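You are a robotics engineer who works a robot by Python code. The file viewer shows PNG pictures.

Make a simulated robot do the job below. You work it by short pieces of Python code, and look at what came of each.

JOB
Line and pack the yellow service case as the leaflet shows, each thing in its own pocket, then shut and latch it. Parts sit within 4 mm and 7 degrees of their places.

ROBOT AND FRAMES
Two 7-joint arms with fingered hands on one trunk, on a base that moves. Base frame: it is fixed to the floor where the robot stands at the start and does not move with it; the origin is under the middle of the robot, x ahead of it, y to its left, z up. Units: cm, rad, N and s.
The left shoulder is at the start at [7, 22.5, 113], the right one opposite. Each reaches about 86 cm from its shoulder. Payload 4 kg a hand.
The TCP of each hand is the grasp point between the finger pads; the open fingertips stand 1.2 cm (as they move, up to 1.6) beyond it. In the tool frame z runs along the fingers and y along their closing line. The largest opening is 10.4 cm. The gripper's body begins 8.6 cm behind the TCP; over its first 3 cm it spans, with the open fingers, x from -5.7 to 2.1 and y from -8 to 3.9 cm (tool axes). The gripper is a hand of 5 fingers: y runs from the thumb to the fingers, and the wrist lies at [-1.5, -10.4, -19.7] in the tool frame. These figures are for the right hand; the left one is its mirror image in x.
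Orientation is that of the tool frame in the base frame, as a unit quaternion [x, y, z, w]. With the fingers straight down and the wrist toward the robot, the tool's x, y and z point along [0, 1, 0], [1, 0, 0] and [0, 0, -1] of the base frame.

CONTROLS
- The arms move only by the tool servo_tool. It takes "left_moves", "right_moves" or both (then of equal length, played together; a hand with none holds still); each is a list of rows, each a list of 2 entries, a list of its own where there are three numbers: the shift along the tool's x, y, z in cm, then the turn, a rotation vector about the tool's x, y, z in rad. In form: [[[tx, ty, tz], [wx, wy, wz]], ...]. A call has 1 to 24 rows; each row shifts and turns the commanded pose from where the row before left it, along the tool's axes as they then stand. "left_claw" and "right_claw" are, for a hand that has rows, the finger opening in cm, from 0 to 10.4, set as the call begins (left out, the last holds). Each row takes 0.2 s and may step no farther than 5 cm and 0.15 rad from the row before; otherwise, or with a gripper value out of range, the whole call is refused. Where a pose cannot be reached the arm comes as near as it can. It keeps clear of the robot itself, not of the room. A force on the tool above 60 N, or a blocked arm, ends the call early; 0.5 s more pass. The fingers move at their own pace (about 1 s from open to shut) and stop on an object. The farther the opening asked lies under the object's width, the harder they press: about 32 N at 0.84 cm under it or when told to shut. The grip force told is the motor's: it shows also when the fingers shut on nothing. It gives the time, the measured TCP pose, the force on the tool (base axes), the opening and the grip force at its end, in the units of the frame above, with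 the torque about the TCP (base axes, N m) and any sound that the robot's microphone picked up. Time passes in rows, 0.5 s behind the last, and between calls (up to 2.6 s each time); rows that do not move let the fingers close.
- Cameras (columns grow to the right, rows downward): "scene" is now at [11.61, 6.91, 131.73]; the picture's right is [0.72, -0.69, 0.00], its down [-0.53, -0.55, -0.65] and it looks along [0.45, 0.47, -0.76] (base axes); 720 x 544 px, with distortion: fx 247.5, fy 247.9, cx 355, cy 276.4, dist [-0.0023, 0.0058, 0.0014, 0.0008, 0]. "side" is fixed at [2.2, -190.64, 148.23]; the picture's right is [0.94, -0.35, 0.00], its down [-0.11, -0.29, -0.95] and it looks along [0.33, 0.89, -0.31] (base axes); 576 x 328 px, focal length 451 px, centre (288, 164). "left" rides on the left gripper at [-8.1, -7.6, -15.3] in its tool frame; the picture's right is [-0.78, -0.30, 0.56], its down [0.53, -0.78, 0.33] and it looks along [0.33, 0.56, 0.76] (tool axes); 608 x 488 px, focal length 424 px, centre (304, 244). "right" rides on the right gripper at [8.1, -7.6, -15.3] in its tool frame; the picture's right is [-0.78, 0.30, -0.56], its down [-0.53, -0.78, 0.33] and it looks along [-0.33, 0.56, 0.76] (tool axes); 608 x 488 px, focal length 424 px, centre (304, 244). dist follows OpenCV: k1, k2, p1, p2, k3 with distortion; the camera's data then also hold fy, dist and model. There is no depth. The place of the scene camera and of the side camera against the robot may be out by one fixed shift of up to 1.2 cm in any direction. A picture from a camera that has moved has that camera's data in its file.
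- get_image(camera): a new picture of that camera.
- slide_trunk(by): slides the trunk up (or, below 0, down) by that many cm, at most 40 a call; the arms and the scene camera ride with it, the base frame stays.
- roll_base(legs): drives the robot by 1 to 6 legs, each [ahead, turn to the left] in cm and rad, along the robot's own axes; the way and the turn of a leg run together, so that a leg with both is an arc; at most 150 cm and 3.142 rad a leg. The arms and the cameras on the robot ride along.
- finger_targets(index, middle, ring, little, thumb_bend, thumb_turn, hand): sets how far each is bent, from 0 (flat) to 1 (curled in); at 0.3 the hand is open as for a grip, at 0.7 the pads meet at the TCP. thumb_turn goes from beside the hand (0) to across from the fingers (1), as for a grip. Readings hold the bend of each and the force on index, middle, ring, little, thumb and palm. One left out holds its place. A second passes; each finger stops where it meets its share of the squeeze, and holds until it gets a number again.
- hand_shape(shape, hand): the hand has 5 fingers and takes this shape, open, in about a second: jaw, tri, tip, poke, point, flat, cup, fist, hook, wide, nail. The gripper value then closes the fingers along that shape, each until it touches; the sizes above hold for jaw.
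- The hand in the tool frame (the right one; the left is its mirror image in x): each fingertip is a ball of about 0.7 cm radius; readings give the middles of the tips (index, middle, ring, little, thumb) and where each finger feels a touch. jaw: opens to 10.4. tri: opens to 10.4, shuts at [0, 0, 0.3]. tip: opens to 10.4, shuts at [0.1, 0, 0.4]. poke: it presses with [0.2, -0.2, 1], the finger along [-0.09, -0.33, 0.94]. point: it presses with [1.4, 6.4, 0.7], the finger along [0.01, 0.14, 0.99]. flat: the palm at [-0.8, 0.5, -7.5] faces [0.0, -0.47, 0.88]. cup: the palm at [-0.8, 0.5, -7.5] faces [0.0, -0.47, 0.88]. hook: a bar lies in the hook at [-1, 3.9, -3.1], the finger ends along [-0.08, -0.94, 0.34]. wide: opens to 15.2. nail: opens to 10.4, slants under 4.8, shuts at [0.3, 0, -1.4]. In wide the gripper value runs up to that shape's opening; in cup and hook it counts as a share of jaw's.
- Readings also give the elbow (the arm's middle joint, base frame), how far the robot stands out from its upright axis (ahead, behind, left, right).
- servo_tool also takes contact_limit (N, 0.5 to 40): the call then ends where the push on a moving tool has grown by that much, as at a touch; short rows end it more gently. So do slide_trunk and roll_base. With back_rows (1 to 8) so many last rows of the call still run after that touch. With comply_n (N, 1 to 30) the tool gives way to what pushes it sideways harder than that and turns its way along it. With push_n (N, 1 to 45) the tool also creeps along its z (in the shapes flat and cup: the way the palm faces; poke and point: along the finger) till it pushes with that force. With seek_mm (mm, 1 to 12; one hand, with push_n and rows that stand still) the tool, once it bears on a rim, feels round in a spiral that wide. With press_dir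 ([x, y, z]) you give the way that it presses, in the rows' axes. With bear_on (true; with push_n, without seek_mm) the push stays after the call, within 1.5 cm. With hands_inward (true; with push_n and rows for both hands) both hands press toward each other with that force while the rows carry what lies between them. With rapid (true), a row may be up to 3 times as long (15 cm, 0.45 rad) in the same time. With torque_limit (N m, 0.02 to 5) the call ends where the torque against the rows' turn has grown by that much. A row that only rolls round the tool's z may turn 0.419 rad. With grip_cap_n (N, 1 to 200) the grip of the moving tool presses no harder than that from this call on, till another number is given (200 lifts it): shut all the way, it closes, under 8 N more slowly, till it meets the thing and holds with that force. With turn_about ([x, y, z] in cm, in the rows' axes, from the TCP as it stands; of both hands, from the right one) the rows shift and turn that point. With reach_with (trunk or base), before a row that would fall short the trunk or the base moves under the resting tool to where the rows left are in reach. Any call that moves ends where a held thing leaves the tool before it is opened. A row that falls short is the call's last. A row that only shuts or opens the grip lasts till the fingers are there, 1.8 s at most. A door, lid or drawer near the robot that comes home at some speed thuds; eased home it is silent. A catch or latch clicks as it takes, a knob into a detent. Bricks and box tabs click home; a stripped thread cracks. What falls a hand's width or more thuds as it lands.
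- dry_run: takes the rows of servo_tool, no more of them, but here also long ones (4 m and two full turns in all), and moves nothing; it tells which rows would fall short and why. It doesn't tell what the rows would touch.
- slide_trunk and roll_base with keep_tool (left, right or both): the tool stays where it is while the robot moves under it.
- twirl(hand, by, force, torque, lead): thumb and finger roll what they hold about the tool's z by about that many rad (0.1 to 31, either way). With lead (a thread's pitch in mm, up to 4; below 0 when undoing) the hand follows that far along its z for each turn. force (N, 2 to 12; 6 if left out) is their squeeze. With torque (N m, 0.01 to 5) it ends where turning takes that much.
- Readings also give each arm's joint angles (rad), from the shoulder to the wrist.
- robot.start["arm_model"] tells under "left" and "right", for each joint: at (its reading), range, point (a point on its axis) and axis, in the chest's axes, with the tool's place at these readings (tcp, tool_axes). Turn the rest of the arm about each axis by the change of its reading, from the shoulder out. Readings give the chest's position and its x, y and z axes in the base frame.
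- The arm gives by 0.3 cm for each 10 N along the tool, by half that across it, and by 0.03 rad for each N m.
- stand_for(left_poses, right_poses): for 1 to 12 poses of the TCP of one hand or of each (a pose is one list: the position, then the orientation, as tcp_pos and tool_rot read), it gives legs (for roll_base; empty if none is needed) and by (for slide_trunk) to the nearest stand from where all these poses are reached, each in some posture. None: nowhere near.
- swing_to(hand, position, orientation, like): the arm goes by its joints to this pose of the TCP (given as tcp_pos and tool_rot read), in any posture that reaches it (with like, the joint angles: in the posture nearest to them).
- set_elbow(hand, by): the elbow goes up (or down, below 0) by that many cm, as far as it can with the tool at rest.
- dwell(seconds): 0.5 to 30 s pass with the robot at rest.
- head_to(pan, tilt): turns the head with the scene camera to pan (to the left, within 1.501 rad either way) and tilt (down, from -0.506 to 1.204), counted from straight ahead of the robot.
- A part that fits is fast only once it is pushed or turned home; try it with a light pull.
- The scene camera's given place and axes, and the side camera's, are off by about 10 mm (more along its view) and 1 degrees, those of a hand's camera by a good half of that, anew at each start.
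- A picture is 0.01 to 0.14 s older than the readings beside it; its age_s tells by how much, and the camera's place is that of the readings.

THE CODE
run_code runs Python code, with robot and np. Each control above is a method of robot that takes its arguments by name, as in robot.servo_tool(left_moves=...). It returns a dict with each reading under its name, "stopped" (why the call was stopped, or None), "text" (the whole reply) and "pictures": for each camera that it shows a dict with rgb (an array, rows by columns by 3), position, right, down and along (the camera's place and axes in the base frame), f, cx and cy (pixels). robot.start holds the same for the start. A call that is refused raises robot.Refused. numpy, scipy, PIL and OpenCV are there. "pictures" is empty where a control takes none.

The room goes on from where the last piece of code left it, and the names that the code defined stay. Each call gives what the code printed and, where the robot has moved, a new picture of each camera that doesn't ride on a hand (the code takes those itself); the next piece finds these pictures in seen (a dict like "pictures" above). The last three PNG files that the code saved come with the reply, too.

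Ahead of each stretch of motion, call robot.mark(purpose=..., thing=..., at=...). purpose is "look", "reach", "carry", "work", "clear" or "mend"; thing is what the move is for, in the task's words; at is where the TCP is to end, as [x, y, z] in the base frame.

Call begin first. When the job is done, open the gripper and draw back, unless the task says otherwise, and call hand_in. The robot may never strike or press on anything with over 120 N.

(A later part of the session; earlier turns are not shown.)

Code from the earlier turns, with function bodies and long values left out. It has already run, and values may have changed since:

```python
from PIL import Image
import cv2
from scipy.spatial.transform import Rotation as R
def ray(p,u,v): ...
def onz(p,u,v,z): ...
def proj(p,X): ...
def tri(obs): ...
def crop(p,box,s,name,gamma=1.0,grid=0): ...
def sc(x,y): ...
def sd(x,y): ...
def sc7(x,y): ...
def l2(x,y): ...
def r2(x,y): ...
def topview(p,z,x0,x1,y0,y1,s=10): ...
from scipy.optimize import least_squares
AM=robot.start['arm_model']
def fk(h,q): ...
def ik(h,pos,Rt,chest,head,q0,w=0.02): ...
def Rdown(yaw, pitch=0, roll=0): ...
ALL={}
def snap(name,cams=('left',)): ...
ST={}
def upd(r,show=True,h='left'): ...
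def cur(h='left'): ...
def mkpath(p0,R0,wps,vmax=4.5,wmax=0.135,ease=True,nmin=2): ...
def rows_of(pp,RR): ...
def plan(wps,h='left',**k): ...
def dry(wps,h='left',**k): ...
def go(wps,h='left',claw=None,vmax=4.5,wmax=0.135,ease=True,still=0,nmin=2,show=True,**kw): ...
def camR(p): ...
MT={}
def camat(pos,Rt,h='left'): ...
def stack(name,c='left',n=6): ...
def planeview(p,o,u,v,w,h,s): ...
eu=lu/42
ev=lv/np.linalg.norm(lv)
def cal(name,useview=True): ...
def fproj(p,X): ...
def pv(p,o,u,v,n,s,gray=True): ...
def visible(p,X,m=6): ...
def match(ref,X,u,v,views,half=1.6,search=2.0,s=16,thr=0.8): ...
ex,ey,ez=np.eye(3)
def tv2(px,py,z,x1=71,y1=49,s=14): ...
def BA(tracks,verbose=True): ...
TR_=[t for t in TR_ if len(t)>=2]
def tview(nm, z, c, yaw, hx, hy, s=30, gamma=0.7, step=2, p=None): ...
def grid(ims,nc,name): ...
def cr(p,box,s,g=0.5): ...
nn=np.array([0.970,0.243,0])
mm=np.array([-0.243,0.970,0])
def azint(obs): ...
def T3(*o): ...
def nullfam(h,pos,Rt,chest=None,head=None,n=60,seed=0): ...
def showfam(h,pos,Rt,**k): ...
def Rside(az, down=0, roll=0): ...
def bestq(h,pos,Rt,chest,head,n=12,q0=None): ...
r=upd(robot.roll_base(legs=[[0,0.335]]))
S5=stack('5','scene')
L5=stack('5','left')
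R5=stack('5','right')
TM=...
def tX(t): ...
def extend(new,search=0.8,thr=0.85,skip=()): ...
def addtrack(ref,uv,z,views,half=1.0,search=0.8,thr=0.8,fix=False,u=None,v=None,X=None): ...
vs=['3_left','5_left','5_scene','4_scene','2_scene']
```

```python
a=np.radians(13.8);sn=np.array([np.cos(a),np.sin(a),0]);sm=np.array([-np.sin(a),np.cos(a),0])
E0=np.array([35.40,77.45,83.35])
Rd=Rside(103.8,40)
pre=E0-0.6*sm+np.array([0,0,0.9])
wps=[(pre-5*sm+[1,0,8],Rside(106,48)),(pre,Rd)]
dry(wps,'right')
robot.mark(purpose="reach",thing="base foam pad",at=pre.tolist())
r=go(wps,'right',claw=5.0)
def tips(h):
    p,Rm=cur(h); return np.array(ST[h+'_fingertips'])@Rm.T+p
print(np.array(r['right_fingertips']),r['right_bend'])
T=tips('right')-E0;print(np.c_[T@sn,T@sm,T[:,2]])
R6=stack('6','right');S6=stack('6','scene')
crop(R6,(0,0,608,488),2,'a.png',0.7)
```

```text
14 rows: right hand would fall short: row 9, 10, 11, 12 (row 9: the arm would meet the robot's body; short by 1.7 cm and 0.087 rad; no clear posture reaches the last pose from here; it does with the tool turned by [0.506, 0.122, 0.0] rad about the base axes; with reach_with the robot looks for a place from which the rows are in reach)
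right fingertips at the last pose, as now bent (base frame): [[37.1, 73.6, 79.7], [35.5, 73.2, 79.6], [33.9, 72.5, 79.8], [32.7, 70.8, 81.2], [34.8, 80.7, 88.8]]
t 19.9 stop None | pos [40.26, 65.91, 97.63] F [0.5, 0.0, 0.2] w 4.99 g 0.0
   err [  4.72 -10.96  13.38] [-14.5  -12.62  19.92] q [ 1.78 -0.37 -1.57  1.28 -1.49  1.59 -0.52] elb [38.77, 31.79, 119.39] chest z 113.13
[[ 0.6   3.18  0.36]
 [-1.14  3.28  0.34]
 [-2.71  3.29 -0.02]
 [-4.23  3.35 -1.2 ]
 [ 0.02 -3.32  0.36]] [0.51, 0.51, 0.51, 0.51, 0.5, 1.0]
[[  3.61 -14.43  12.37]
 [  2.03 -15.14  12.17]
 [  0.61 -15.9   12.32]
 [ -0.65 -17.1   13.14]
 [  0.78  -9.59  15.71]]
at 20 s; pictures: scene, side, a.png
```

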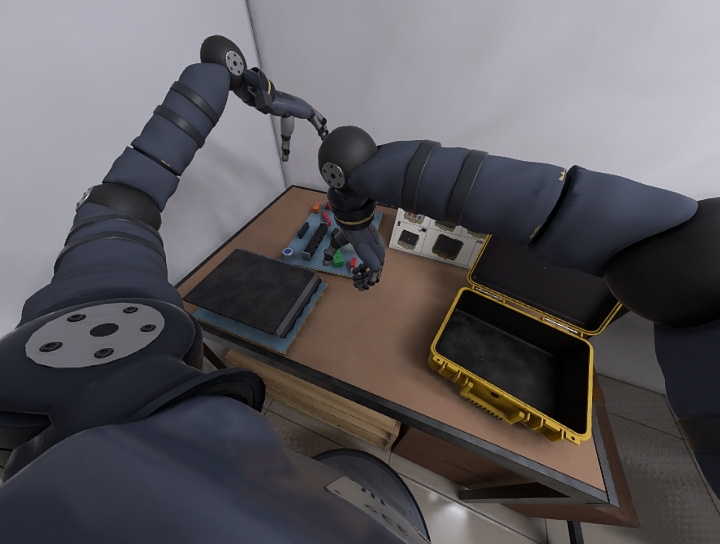

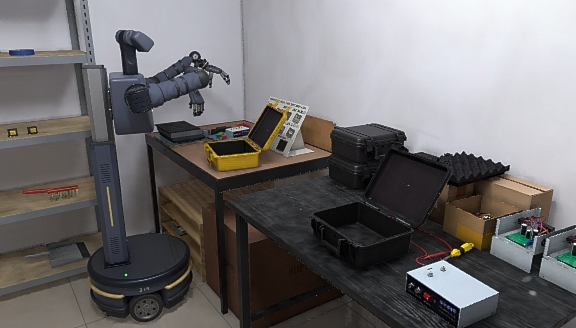

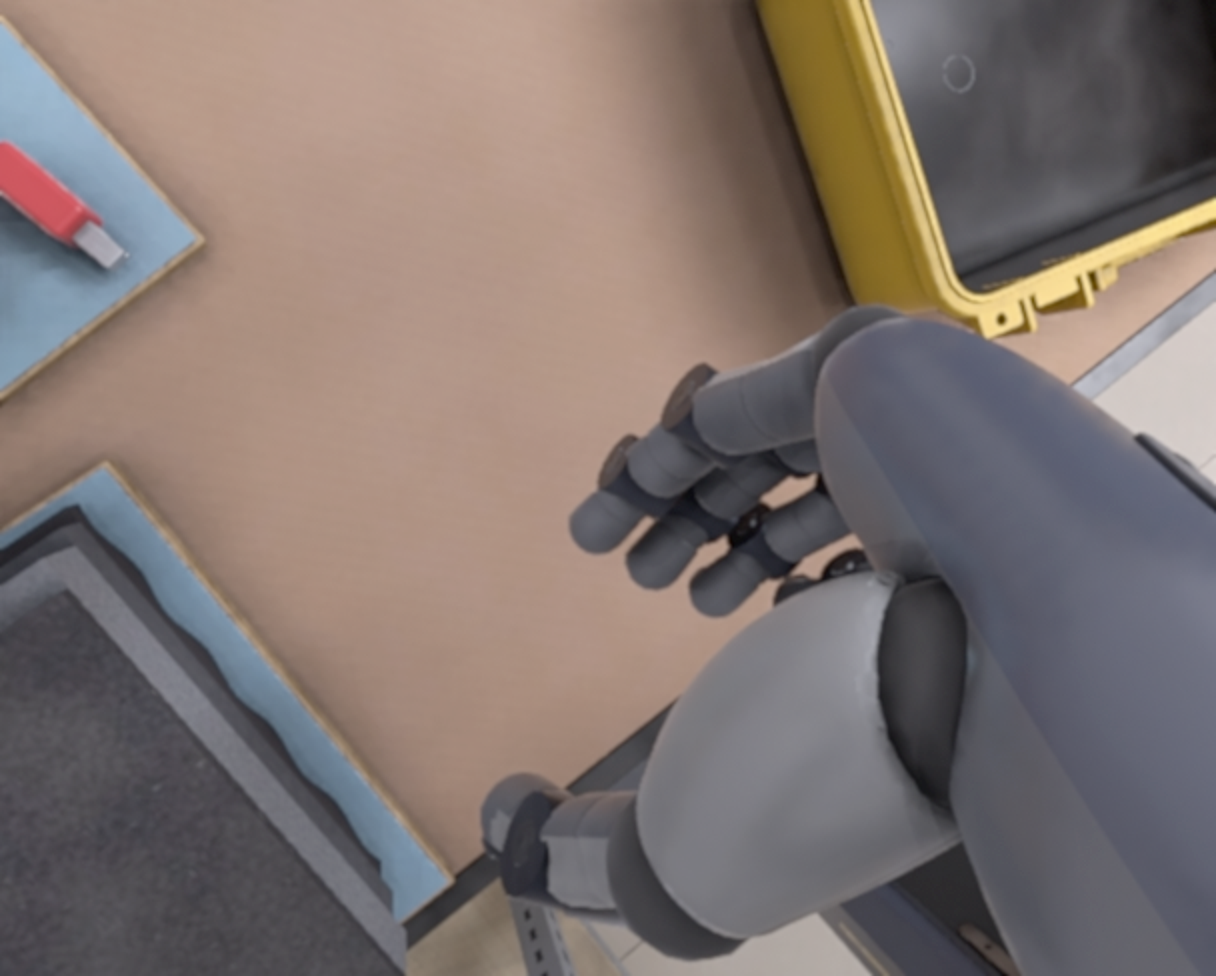

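```python
w=azint([('0_side',93.5,50),('1_scene',258,70)]);print('post right edge',w,w@nn[:2],w@mm[:2])
for hd in(8,12,15):
  for cz in (113,105):
    ch=np.array([2.5,39.85,cz])
    for az,dn in ((103.8,40),(103.8,33),(103.8,0)):
        q,e,mg,pt=bestq('right',pre+[0,0,-1.5],Rside(az,dn),ch,np.radians(hd))
        print(hd,cz,az,dn,'err %.1f mg %.2f'%(e,mg),q,pt[3])
    pt=fk('left',ST['left_joint angles'])[2]@R.from_euler('z',hd,degrees=True).as_matrix().T+ch
  print('  left shoulder to post',np.linalg.norm(pt[1][:2]-w),'elbow',pt[3],pt[3]@nn,pt[3]@mm,'wrist m',pt[5]@mm)
print(robot.stand_for(right_poses=[list(pre)+list(R.from_matrix(Rd).as_quat())])['text'])
```

```text
post right edge [-6.94 63.57] 8.71705695087865 63.3468720624956
8 113 103.8 40 err 0.4 mg 0.01 [ 1.26 -0.39 -1.57  1.18 -1.86  1.33 -0.1 ] [ 38.58  36.76 103.9 ]
8 113 103.8 33 err 0.0 mg 0.07 [ 1.23 -0.33 -1.57  1.25 -1.88  1.23 -0.1 ] [ 39.34  35.03 102.84]
8 113 103.8 0 err 0.0 mg 0.34 [ 1.01 -0.06 -1.57  1.43 -1.91  0.62 -0.28] [39.47 26.39 95.48]
8 105 103.8 40 err 0.4 mg 0.01 [ 1.51 -0.39 -1.57  1.23 -1.62  1.33 -0.06] [ 39.95  36.95 103.33]
8 105 103.8 33 err 0.0 mg 0.07 [ 1.48 -0.33 -1.57  1.3  -1.65  1.23 -0.04] [ 40.96  35.21 102.25]
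8 105 103.8 0 err 0.0 mg 0.35 [ 1.21 -0.05 -1.57  1.56 -1.85  0.66 -0.1 ] [42.48 26.52 93.43]
  left shoulder to post 13.240283652504822 elbow [ 13.23  95.22 101.49] 35.97089637887903 89.14472339485658 wrist m 88.39840290674871
12 113 103.8 40 err 0.0 mg 0.08 [ 1.28 -0.33 -1.57  1.23 -1.85  1.34 -0.05] [ 40.1   37.57 104.17]
12 113 103.8 33 err 0.0 mg 0.16 [ 1.25 -0.25 -1.57  1.32 -1.88  1.22 -0.04] [ 41.16  35.24 102.92]
12 113 103.8 0 err 0.0 mg 0.42 [ 1.02  0.02 -1.57  1.5  -1.97  0.61 -0.19] [41.23 26.49 95.67]
12 105 103.8 40 err 0.0 mg 0.08 [ 1.52 -0.32 -1.57  1.27 -1.62  1.35 -0.01] [ 41.39  37.76 103.49]
12 105 103.8 33 err 0.0 mg 0.16 [ 1.48 -0.24 -1.57  1.38 -1.66  1.23  0.02] [ 42.7   35.5  102.28]
12 105 103.8 0 err 0.0 mg 0.43 [ 1.22  0.03 -1.57  1.62 -1.91  0.65 -0.01] [44.14 26.76 93.61]
  left shoulder to post 11.60475248544402 elbow [  9.34  95.83 101.49] 32.34837190203953 90.68480504748081 wrist m 91.82409964245173
15 113 103.8 40 err 0.0 mg 0.14 [ 1.29 -0.26 -1.57  1.28 -1.85  1.34 -0.  ] [ 41.47  37.78 104.22]
15 113 103.8 33 err 0.0 mg 0.22 [ 1.25 -0.18 -1.57  1.38 -1.89  1.22  0.01] [ 42.48  35.47 103.  ]
15 113 103.8 0 err 0.0 mg 0.48 [ 1.02  0.08 -1.57  1.55 -2.02  0.6  -0.12] [42.52 26.63 95.83]
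15 105 103.8 40 err 0.0 mg 0.14 [ 1.52 -0.26 -1.57  1.33 -1.63  1.34  0.04] [ 42.7   38.01 103.5 ]
15 105 103.8 33 err 0.0 mg 0.22 [ 1.49 -0.18 -1.57  1.43 -1.68  1.23  0.06] [ 43.96  35.78 102.31]
15 105 103.8 0 err 0.0 mg 0.49 [ 1.22  0.09 -1.57  1.67 -1.96  0.65  0.05] [45.34 27.   93.74]
  left shoulder to post 10.37347435616858 elbow [  6.4   96.11 101.49] 29.565784067859603 91.67193719849784 wrist m 94.22230236310664
legs: [[0.0, 0.524]]
by: 0.0
at 20 s; pictures: scene, side
```

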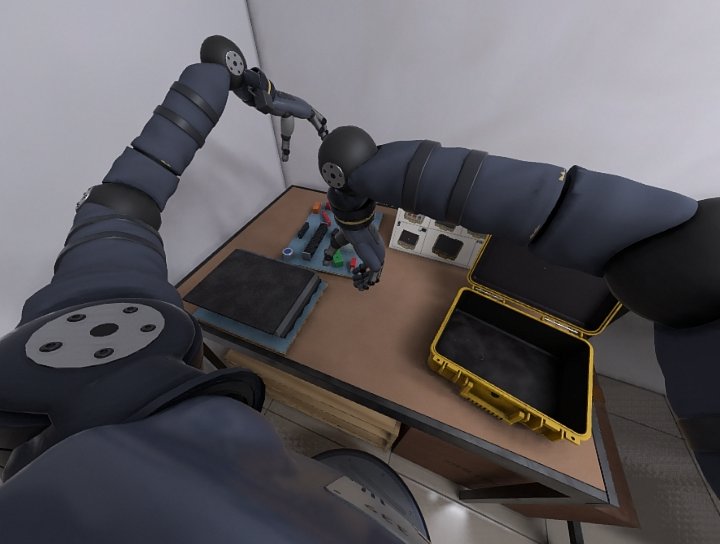

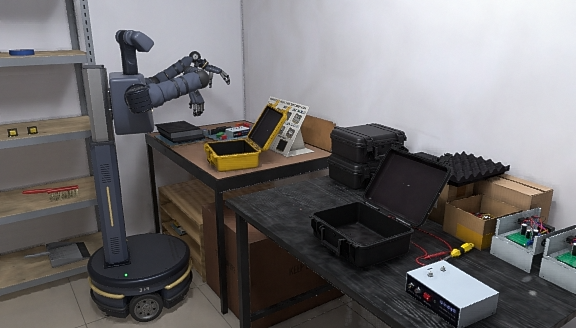

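```python
def dry(wps,h='left',quiet=False,**k):
    rows=plan(wps,h,**k)
    if len(rows)>24:
        ps=[cur(h)]+list(wps); rows=rows_of([np.array(a[0],float) for a in ps],[a[1] for a in ps])
    t=robot.dry_run(**{h+'_moves':rows})['text']; ok='every row is in reach' in t
    if not(ok and quiet): print(len(rows),'rows:',t.split('\n')[0][:500])
    return ok
def sgo(wps,h='left',**k):
    if not dry(wps,h,quiet=True): raise RuntimeError('not in reach')
    return go(wps,h,**k)
robot.mark(purpose="reach",thing="base foam pad",at=[33.5,73.7,97.6])
r=upd(robot.roll_base(legs=[[0,0.225]]),h='right')
print(r['robot x, y, heading'],r['left_elbow'],r['left_contact_force'])
S7=stack('7','scene');R7=stack('7','right');L7=stack('7','left')
Rd=Rside(103.8,35)
th=np.array(ST['right_fingertips'][4])
thumb=E0+2.2*sm+[0,0,0.7+0.6]
pre=thumb-Rd@th;print(pre)
dry([(pre-1.5*sm+[0,0,4],Rd),(pre,Rd),(pre-[0,0,0.8],Rd)],'right')
crop(R7,(0,0,608,488),2,'a.png',0.7)
crop(L7,(0,0,608,488),2,'b.png',0.7)
```

```text
t 21.2 stop None | pos [33.55, 73.56, 97.49] F [-0.7, -0.1, -0.2] w 4.99 g 0.1
[2.46, 39.87, 0.24] [7.83, 96.06, 109.58] [0.6, -0.7, -0.1]
[35.38 77.45 82.14]
8 rows: every row is in reach
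at 21 s; pictures: scene, side, a.png, b.png
```

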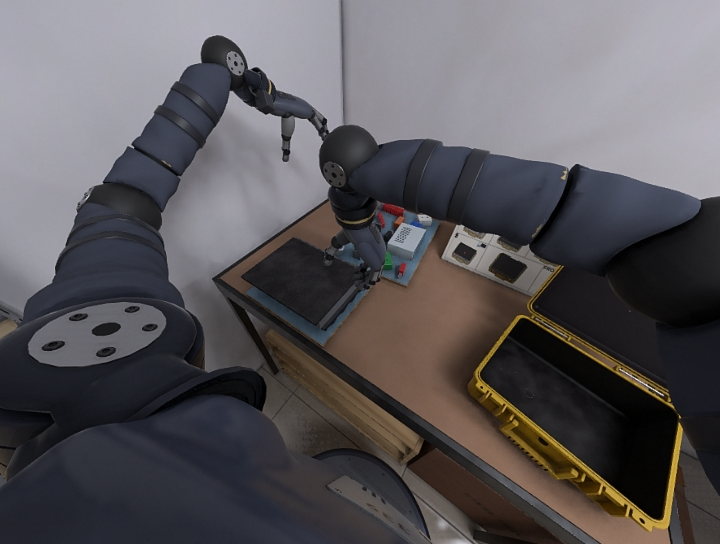

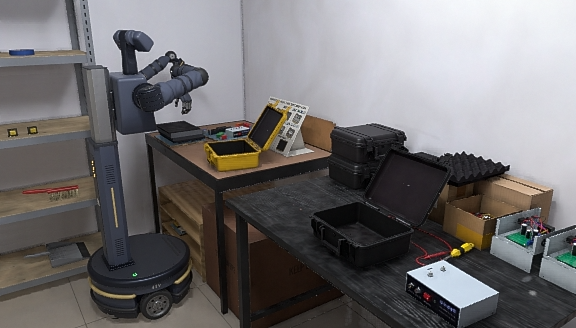

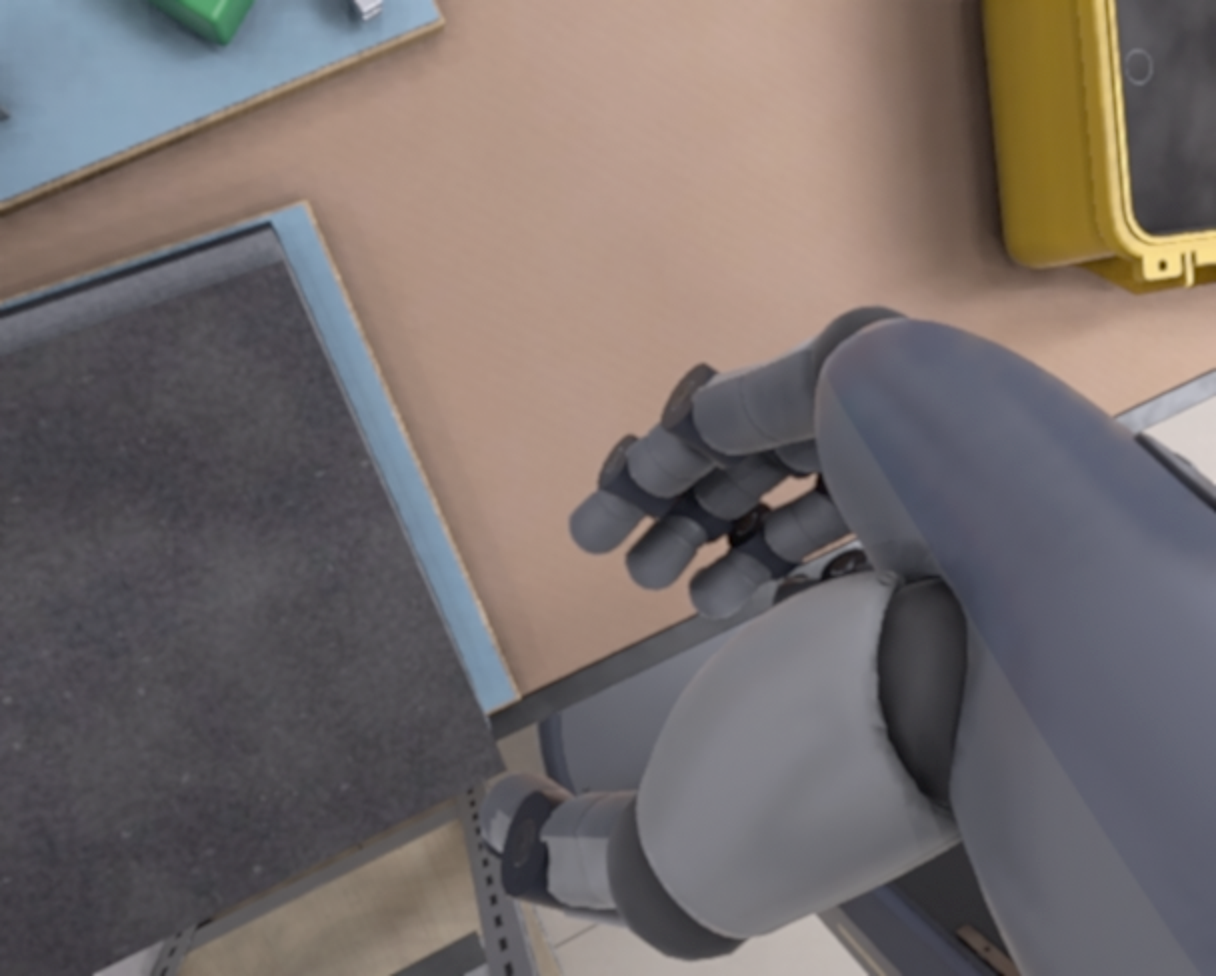

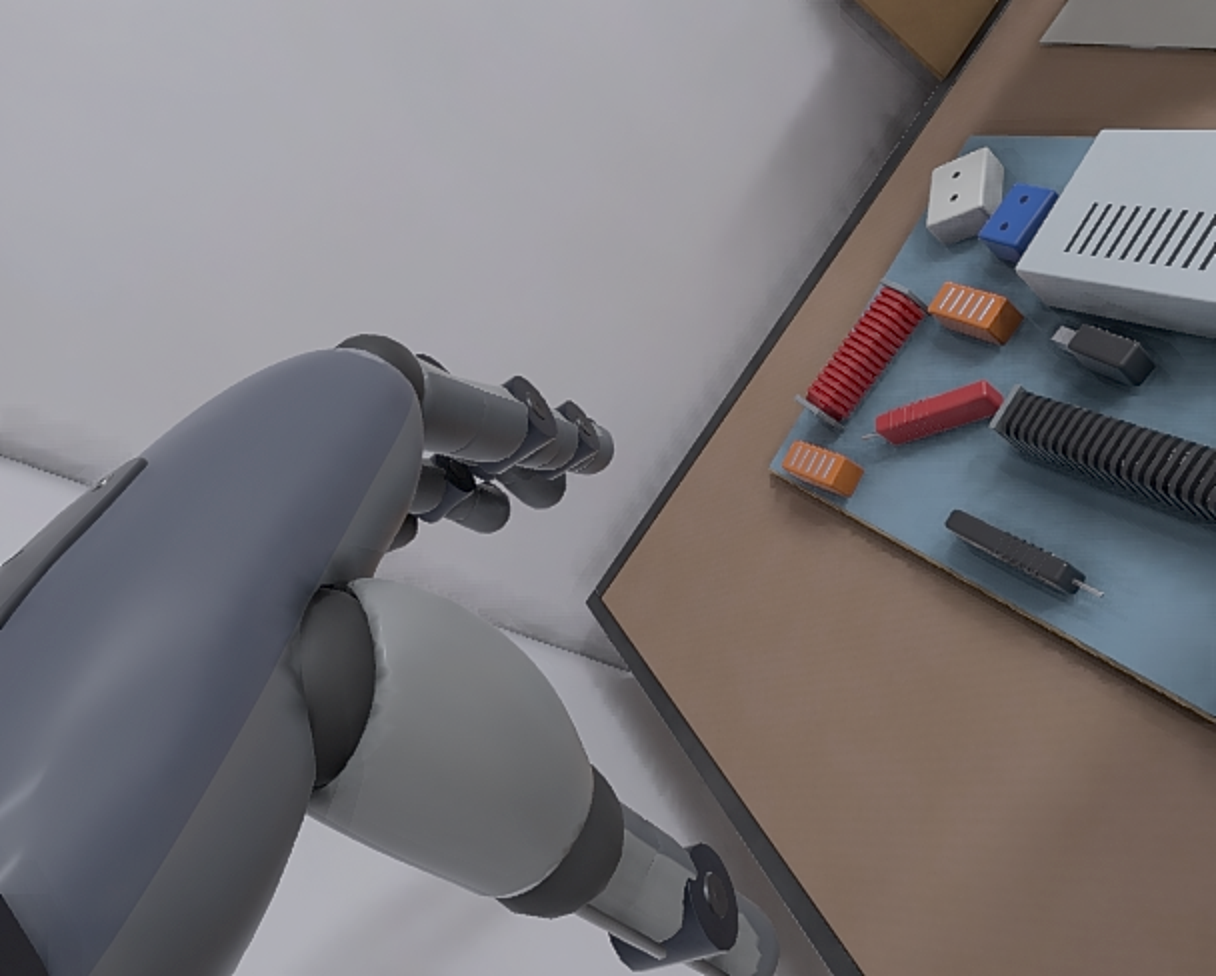

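```python
extend(['6_right','7_right','7_left','7_scene'],thr=0.8)
addtrack('6_right',(500.5,159),83.4,['7_right','5_right','0_left','5_scene'],half=1.0,fix=True)
addtrack('7_left',(387,235),75.7,['5_left','5_scene','4_scene','2_scene'],half=1.2,fix=False)
addtrack('6_right',(33,296),83.3,['7_right','3_left'],half=1.0)
addtrack('7_left',(478,93),78.5,['5_left'],half=1.2)
addtrack('7_left',(482,150),78,['5_left'],half=1.2)
addtrack('7_left',(407,230),78,['5_left'],half=1.2)
addtrack('7_left',(545,114),80,['5_left','3_left'],half=1.2)
for n,uv in [('6_right',(958,73)),('7_right',(1139,67)),('5_right',(531,755))]:
    for t in TR_:
        if '0_left' in t and np.abs(t['0_left']-(np.array([1001,343])/2-.25)).max()<0.01: t[n]=np.array(uv)/2-.25
X=BA(TR_)
def overlay(nm,pts,name,box=(0,0,608,488),s=2,gamma=0.7,rad=None,lines=None,p=None):
    p=cal(nm) if p is None else p
    a=cr(p,box,s,gamma).copy()
    f=lambda X:((fproj(p,X)-box[:2]+0.5)*s-0.5)
    if pts is not None:
      for X in np.atleast_2d(pts):
        uv=f(X)[0]; rr=3 if rad is None else rad*p['f']/((X-p['position'])@p['along'])*s
        cv2.circle(a,tuple((uv*16).astype(int)),int(rr*16),(0,255,0),1,cv2.LINE_AA,4)
    for Ln in (lines or []):
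        cv2.polylines(a,[(f(np.array(Ln))*16).astype(np.int32)],True,(255,60,255),1,cv2.LINE_AA,4)
    if name: Image.fromarray(a).save(name)
    return a
overlay('7_right',tips('right'),'b.png',box=(220,200,440,470),s=4,rad=0.7)
grid([tview(n,83.35,(32.9,89.6),13.8,13,17,22,0.5) for n in ['5_scene','6_right','7_right','3_left']],2,'a.png')
```

```text
added 34
(500.5, 159) ['6_right', '7_right', '5_right', '0_left', '5_scene'] (array([41.45, 42.82, 83.26]), [0.1, 0.19, 0.14, 0.11, 0.06])
(387, 235) no match
(33, 296) ['6_right', '7_right'] (array([44.96, 79.64, 83.5 ]), [0.04, 0.04])
(478, 93) ['7_left', '5_left'] (array([84.48, 88.03, 78.66]), [0.01, 0.01])
(482, 150) ['7_left', '5_left'] (array([76.86, 93.08, 78.3 ]), [0.01, 0.01])
(407, 230) ['7_left', '5_left'] (array([ 77.09, 106.97,  77.64]), [0.28, 0.28])
(545, 114) ['7_left', '5_left', '3_left'] (array([72.09, 86.55, 80.3 ]), [0.04, 0.04, 0.02])
scene [-0.12  1.17 -0.88] [ 0.94  0.37 -0.47] +- [0.12 0.17 0.17] [0.12 0.11 0.11]
side [-0.02 -0.02  0.23] [0.22 0.05 0.27] +- [1.16 1.16 1.49] [0.31 0.31 0.92]
left [-0.51 -0.14  0.12] [ 0.1  -0.52 -0.04] +- [0.11 0.13 0.16] [0.12 0.1  0.09]
right [0.19 0.   1.06] [0.21 0.38 0.14] +- [0.15 0.12 0.14] [0.14 0.11 0.09]
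   0_left 45 med 0.07 [-0.   -0.03  0.03] [ 0.02  0.04 -0.01]
   0_right 4 med 0.21 [-0.04  0.02 -0.01] [-0.04 -0.05 -0.01]
   0_scene 45 med 0.09 [ 0.01  0.03 -0.04] [-0.01 -0.01  0.03]
   0_side 3 med 1.28 [-0. -0.  0.] [0.01 0.   0.01]
   1_scene 45 med 0.13 [-0.08  0.06 -0.03] [-0.06  0.02 -0.03]
   2_scene 25 med 0.09 [-0.   -0.01  0.02] [ 0.05 -0.02  0.04]
   3_left 42 med 0.05 [-0.01  0.02 -0.06] [-0.01 -0.05  0.02]
   3_right 9 med 0.12 [ 0.    0.02 -0.03] [ 0.01 -0.04 -0.05]
   4_left 45 med 0.08 [0.01 0.01 0.02] [ 0.01  0.   -0.  ]
   4_scene 51 med 0.08 [ 0.04 -0.03  0.05] [ 0.04 -0.    0.01]
   5_left 22 med 0.07 [ 0.01 -0.    0.01] [ 0.    0.02 -0.03]
   5_right 22 med 0.18 [ 0.   -0.06  0.05] [ 0.06  0.06 -0.02]
   5_scene 35 med 0.11 [ 0.03 -0.02  0.03] [ 0.01  0.02 -0.02]
   6_right 7 med 0.21 [ 0.02 -0.01 -0.01] [-0.    0.06  0.06]
   7_left 5 med 0.22 [-0.01  0.    0.01] [-0.02 -0.02  0.01]
   7_right 7 med 0.30 [0.02 0.03 0.01] [-0.02 -0.02  0.02]
   7_scene 24 med 0.18 [ 0.01 -0.01 -0.03] [ 0.   -0.01 -0.03]
at 21 s; pictures: b.png, a.png
```

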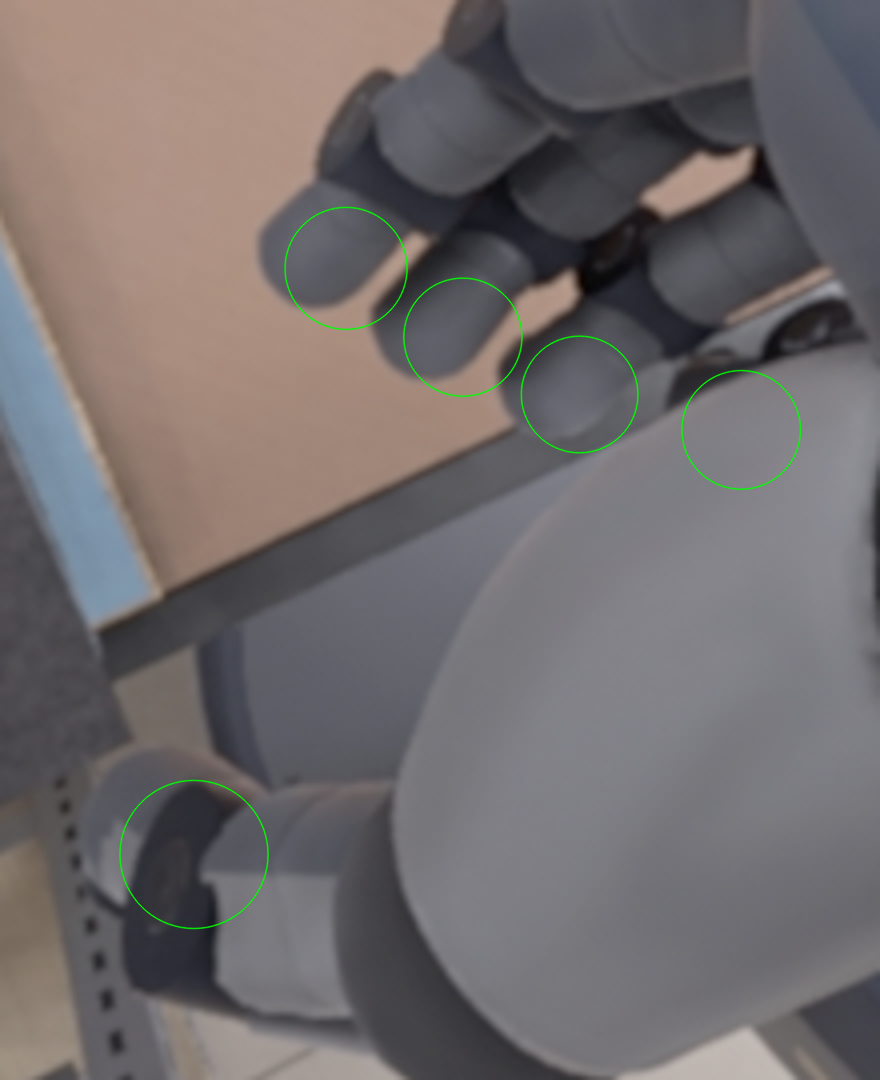

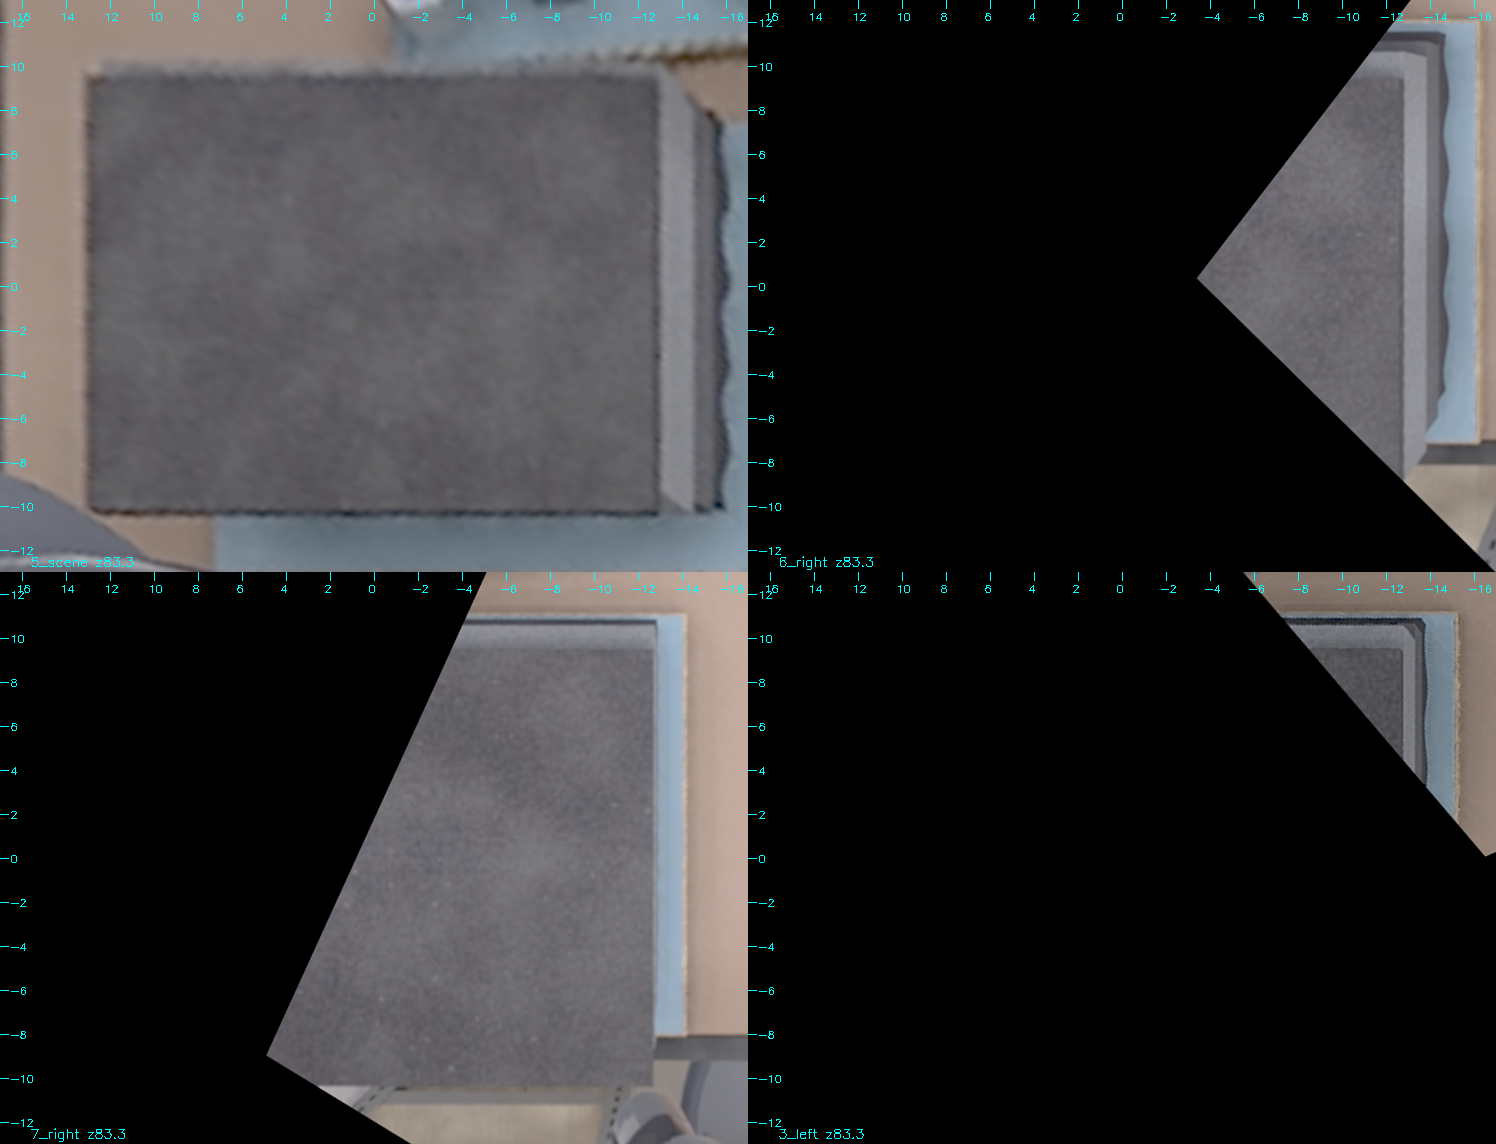

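```python
r=robot.get_image(camera='right'); print(r.keys()); print(r['text'][:400])
for h in('left','right'):
    p_,R_=cur(h); c_=ALL['7_'+h]; print(R_.T@(c_['position']-p_)); print(np.round(R_.T@camR(c_),4))
def handview(nm,tcp,tp,box,s=4,h='right'):
    return overlay(nm,np.array(tp)@tcp[1].T+tcp[0],None,box=box,s=s,rad=0.7)
st=robot.start
ims=[handview('0_left',(np.array(st['left_tcp_pos']),R.from_quat(st['left_tool_rot']).as_matrix()),st['left_fingertips'],(190,160,410,488),3),
     handview('0_right',(np.array(st['right_tcp_pos']),R.from_quat(st['right_tool_rot']).as_matrix()),st['right_fingertips'],(198,160,418,488),3)]
grid(ims,2,'a.png')
```

```text
dict_keys(['stopped', 'text', 'taken', 'pictures'])
taken
[ -8.14  -7.73 -15.24]
[[-0.78  0.54  0.33]
 [-0.3  -0.78  0.56]
 [ 0.56  0.33  0.76]]
[  8.34  -7.56 -15.36]
[[-0.77 -0.54 -0.33]
 [ 0.3  -0.78  0.56]
 [-0.56  0.33  0.76]]
at 21 s; pictures: a.png
```

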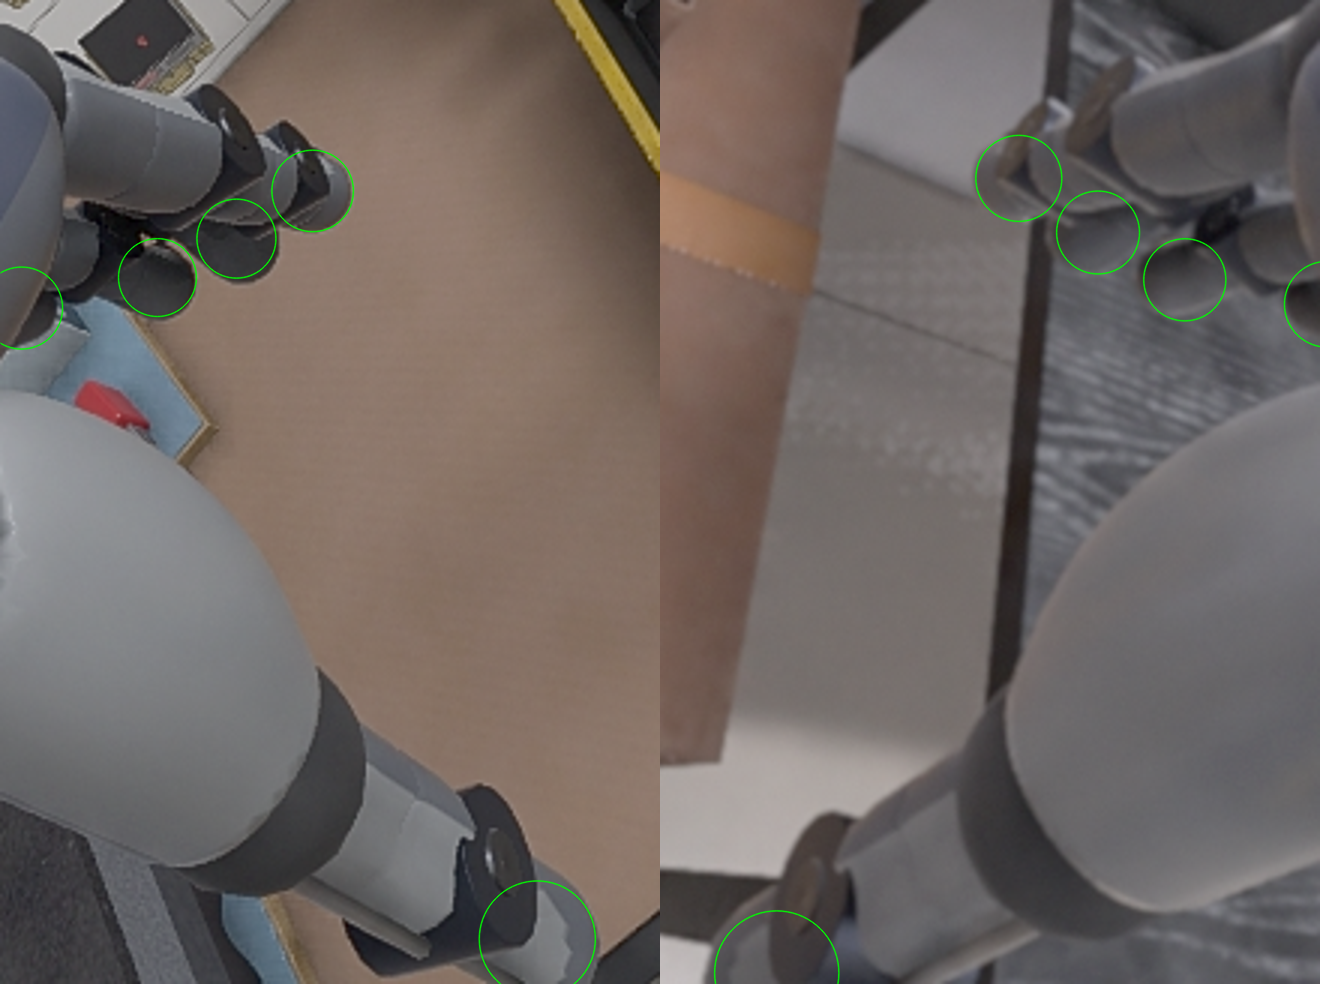

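```python
def curR(h='left'): return np.array(ST[h+'_tcp_pos'],float),R.from_quat(ST[h+'_tool_rot']).as_matrix()
Cm=R.from_matrix([MT['left'][1],np.diag([-1,1,1])@MT['right'][1]@np.diag([-1,1,1])]).mean().as_matrix()
MT['left']=(np.array([-8.13,-7.63,-15.28]),Cm);MT['right']=(np.array([8.13,-7.63,-15.28]),np.diag([-1,1,1])@Cm@np.diag([-1,1,1]))
def tcpof(p,h):
    Rm=R.from_matrix(camR(p)@MT[h][1].T).as_matrix(); return p['position']-Rm@MT[h][0],Rm
def cur(h='left'): return tcpof(robot.get_image(camera=h)['pictures'][h],h)
DIF={'left':[],'right':[]}
def logdif(h):
    a,A=cur(h);b,B=curR(h);d=np.r_[A.T@(b-a),np.degrees(R.from_matrix(A.T@B).as_rotvec())];DIF[h].append(d);return d
E0=np.array([32.9,89.6,83.45])-0.37*sn-12.6*sm
thumb=E0+2.2*sm+[0,0,0.7+0.6]
pre=thumb-Rd@th
robot.mark(purpose="reach",thing="base foam pad",at=pre.tolist())
r=sgo([(pre-1.5*sm+[0,0,4],Rd),(pre,Rd)],'right',vmax=3.5)
print(logdif('right'))
T=tips('right')-E0;print(np.c_[T@sn,T@sm,T[:,2]],r['right_finger forces'])
if r['stopped'] is None and np.linalg.norm(r['right_contact_force'])<2.5:
    p,Rm=cur('right')
    robot.mark(purpose="work",thing="slide the base foam pad off the stack's edge",at=(p-3.6*sm-[0,0,0.6]).tolist())
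    Z=[[0,0,0],[0,0,0]]
    rows=[Z]*4+[[(Rm.T@(-sm*d)).tolist(),[0,0,0]] for d in(0.3,0.5,0.6,0.6,0.6,0.6,0.4)]
    r=upd(robot.servo_tool(right_moves=rows,push_n=2.5,press_dir=(Rm.T@np.array([0,0,-1.])).tolist()),h='right')
    print(r['text'])
    T=tips('right')-E0;print(np.c_[T@sn,T@sm,T[:,2]])
R8=stack('8','right');S8=stack('8','scene')
crop(R8,(0,0,608,488),2,'a.png',0.7)
grid([tview(n,83.45,(32.9,89.6),13.8,13,19,20,0.5) for n in ['5_scene','8_scene','8_right']],2,'b.png')
```

```text
t 23.3 stop None | pos [35.3, 77.45, 82.27] F [-0.4, 1.1, 0.7] w 4.99 g 0.1
   err [-0.19  0.05  0.02] [-0.01  0.04 -0.15] q [ 1.29 -0.25 -1.63  1.3  -1.83  1.19 -0.01] elb [41.13, 36.75, 104.68] chest z 113.32
[-0.01 -0.09  0.11  0.21  0.1   0.09]
[[ 0.4  -1.44 -4.  ]
 [-1.34 -1.51 -4.07]
 [-2.91 -1.8  -3.87]
 [-4.43 -2.91 -3.33]
 [-0.16  2.29  1.32]] [0.0, 0.0, 0.0, 0.1, 0.0, 0.0]
t 25.9 stop None | pos [36.28, 73.77, 81.56] F [-0.7, -0.3, 1.9] w 4.95 g 0.1
time_s: 25.9
left_tcp_pos: [47.54, 104.51, 107.63]
left_tool_rot: [0.747, 0.651, 0.135, 0.011]
left_contact_force: [0.1, 0.1, -0.1]
left_ft_torque: [0.0, 0.02, 0.02]
left_gripper_width: 10.39
left_finger_force: 0.1
left_shape: jaw
left_bend: [0.3, 0.3, 0.3, 0.3, 0.3, 0.97]
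left_finger forces: [0.0, 0.0, 0.0, 0.0, 0.0, 0.0]
left_fingertips: [[-0.57, 5.8, 0.32], [1.16, 5.96, 0.35], [2.76, 6.02, 0.01], [4.3, 5.62, -1.9], [-0.02, -5.91, 0.13]]
left_joint angles: [1.117, 1.241, -0.564, 1.386, 1.443, -1.253, -0.424]
left_elbow: [7.37, 96.18, 110.02]
right_tcp_pos: [36.28, 73.77, 81.56]
right_tool_rot: [0.88, 0.105, -0.055, -0.46]
right_contact_force: [-0.7, -0.3, 1.9]
right_ft_torque: [0.03, -0.02, -0.01]
right_gripper_width: 4.95
right_finger_force: 0.1
right_shape: jaw
right_bend: [0.51, 0.51, 0.51, 0.51, 0.52, 1.0]
right_finger forces: [0.0, 0.1, 0.1, 0.0, 1.7, 0.0]
right_fingertips: [[0.6, 3.18, 0.36], [-1.14, 3.28, 0.34], [-2.71, 3.29, -0.02], [-4.23, 3.49, -1.24], [-0.04, -3.17, 0.33]]
right_touch: [-, -, -, -, [-0.09, -2.87, 0.93]]
right_joint angles: [1.29, -0.134, -1.644, 1.436, -1.848, 1.185, 0.019]
right_elbow: [43.2, 32.9, 104.34]
right joints allow a turn about the tool's z of: [5.76, -1.222]
trunk travel left (down, up): [-62.6, 31.4]
robot x, y, heading: [2.46, 39.87, 0.24]
stands out: [66.5, 27.0, 61.0, 30.8]
chest position: [2.1, 40.0, 113.32]
chest axes: [[0.9725, 0.2328, -0.0001], [-0.2328, 0.9725, -0.0002], [0.0, 0.0002, 1.0]]
head pan, tilt: [0.6, 0.848]
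[[ 0.4  -5.06 -4.62]
 [-1.34 -5.12 -4.7 ]
 [-2.91 -5.42 -4.5 ]
 [-4.44 -6.53 -3.97]
 [-0.24 -1.44  0.6 ]]
at 26 s; pictures: scene, side, a.png, b.png
```

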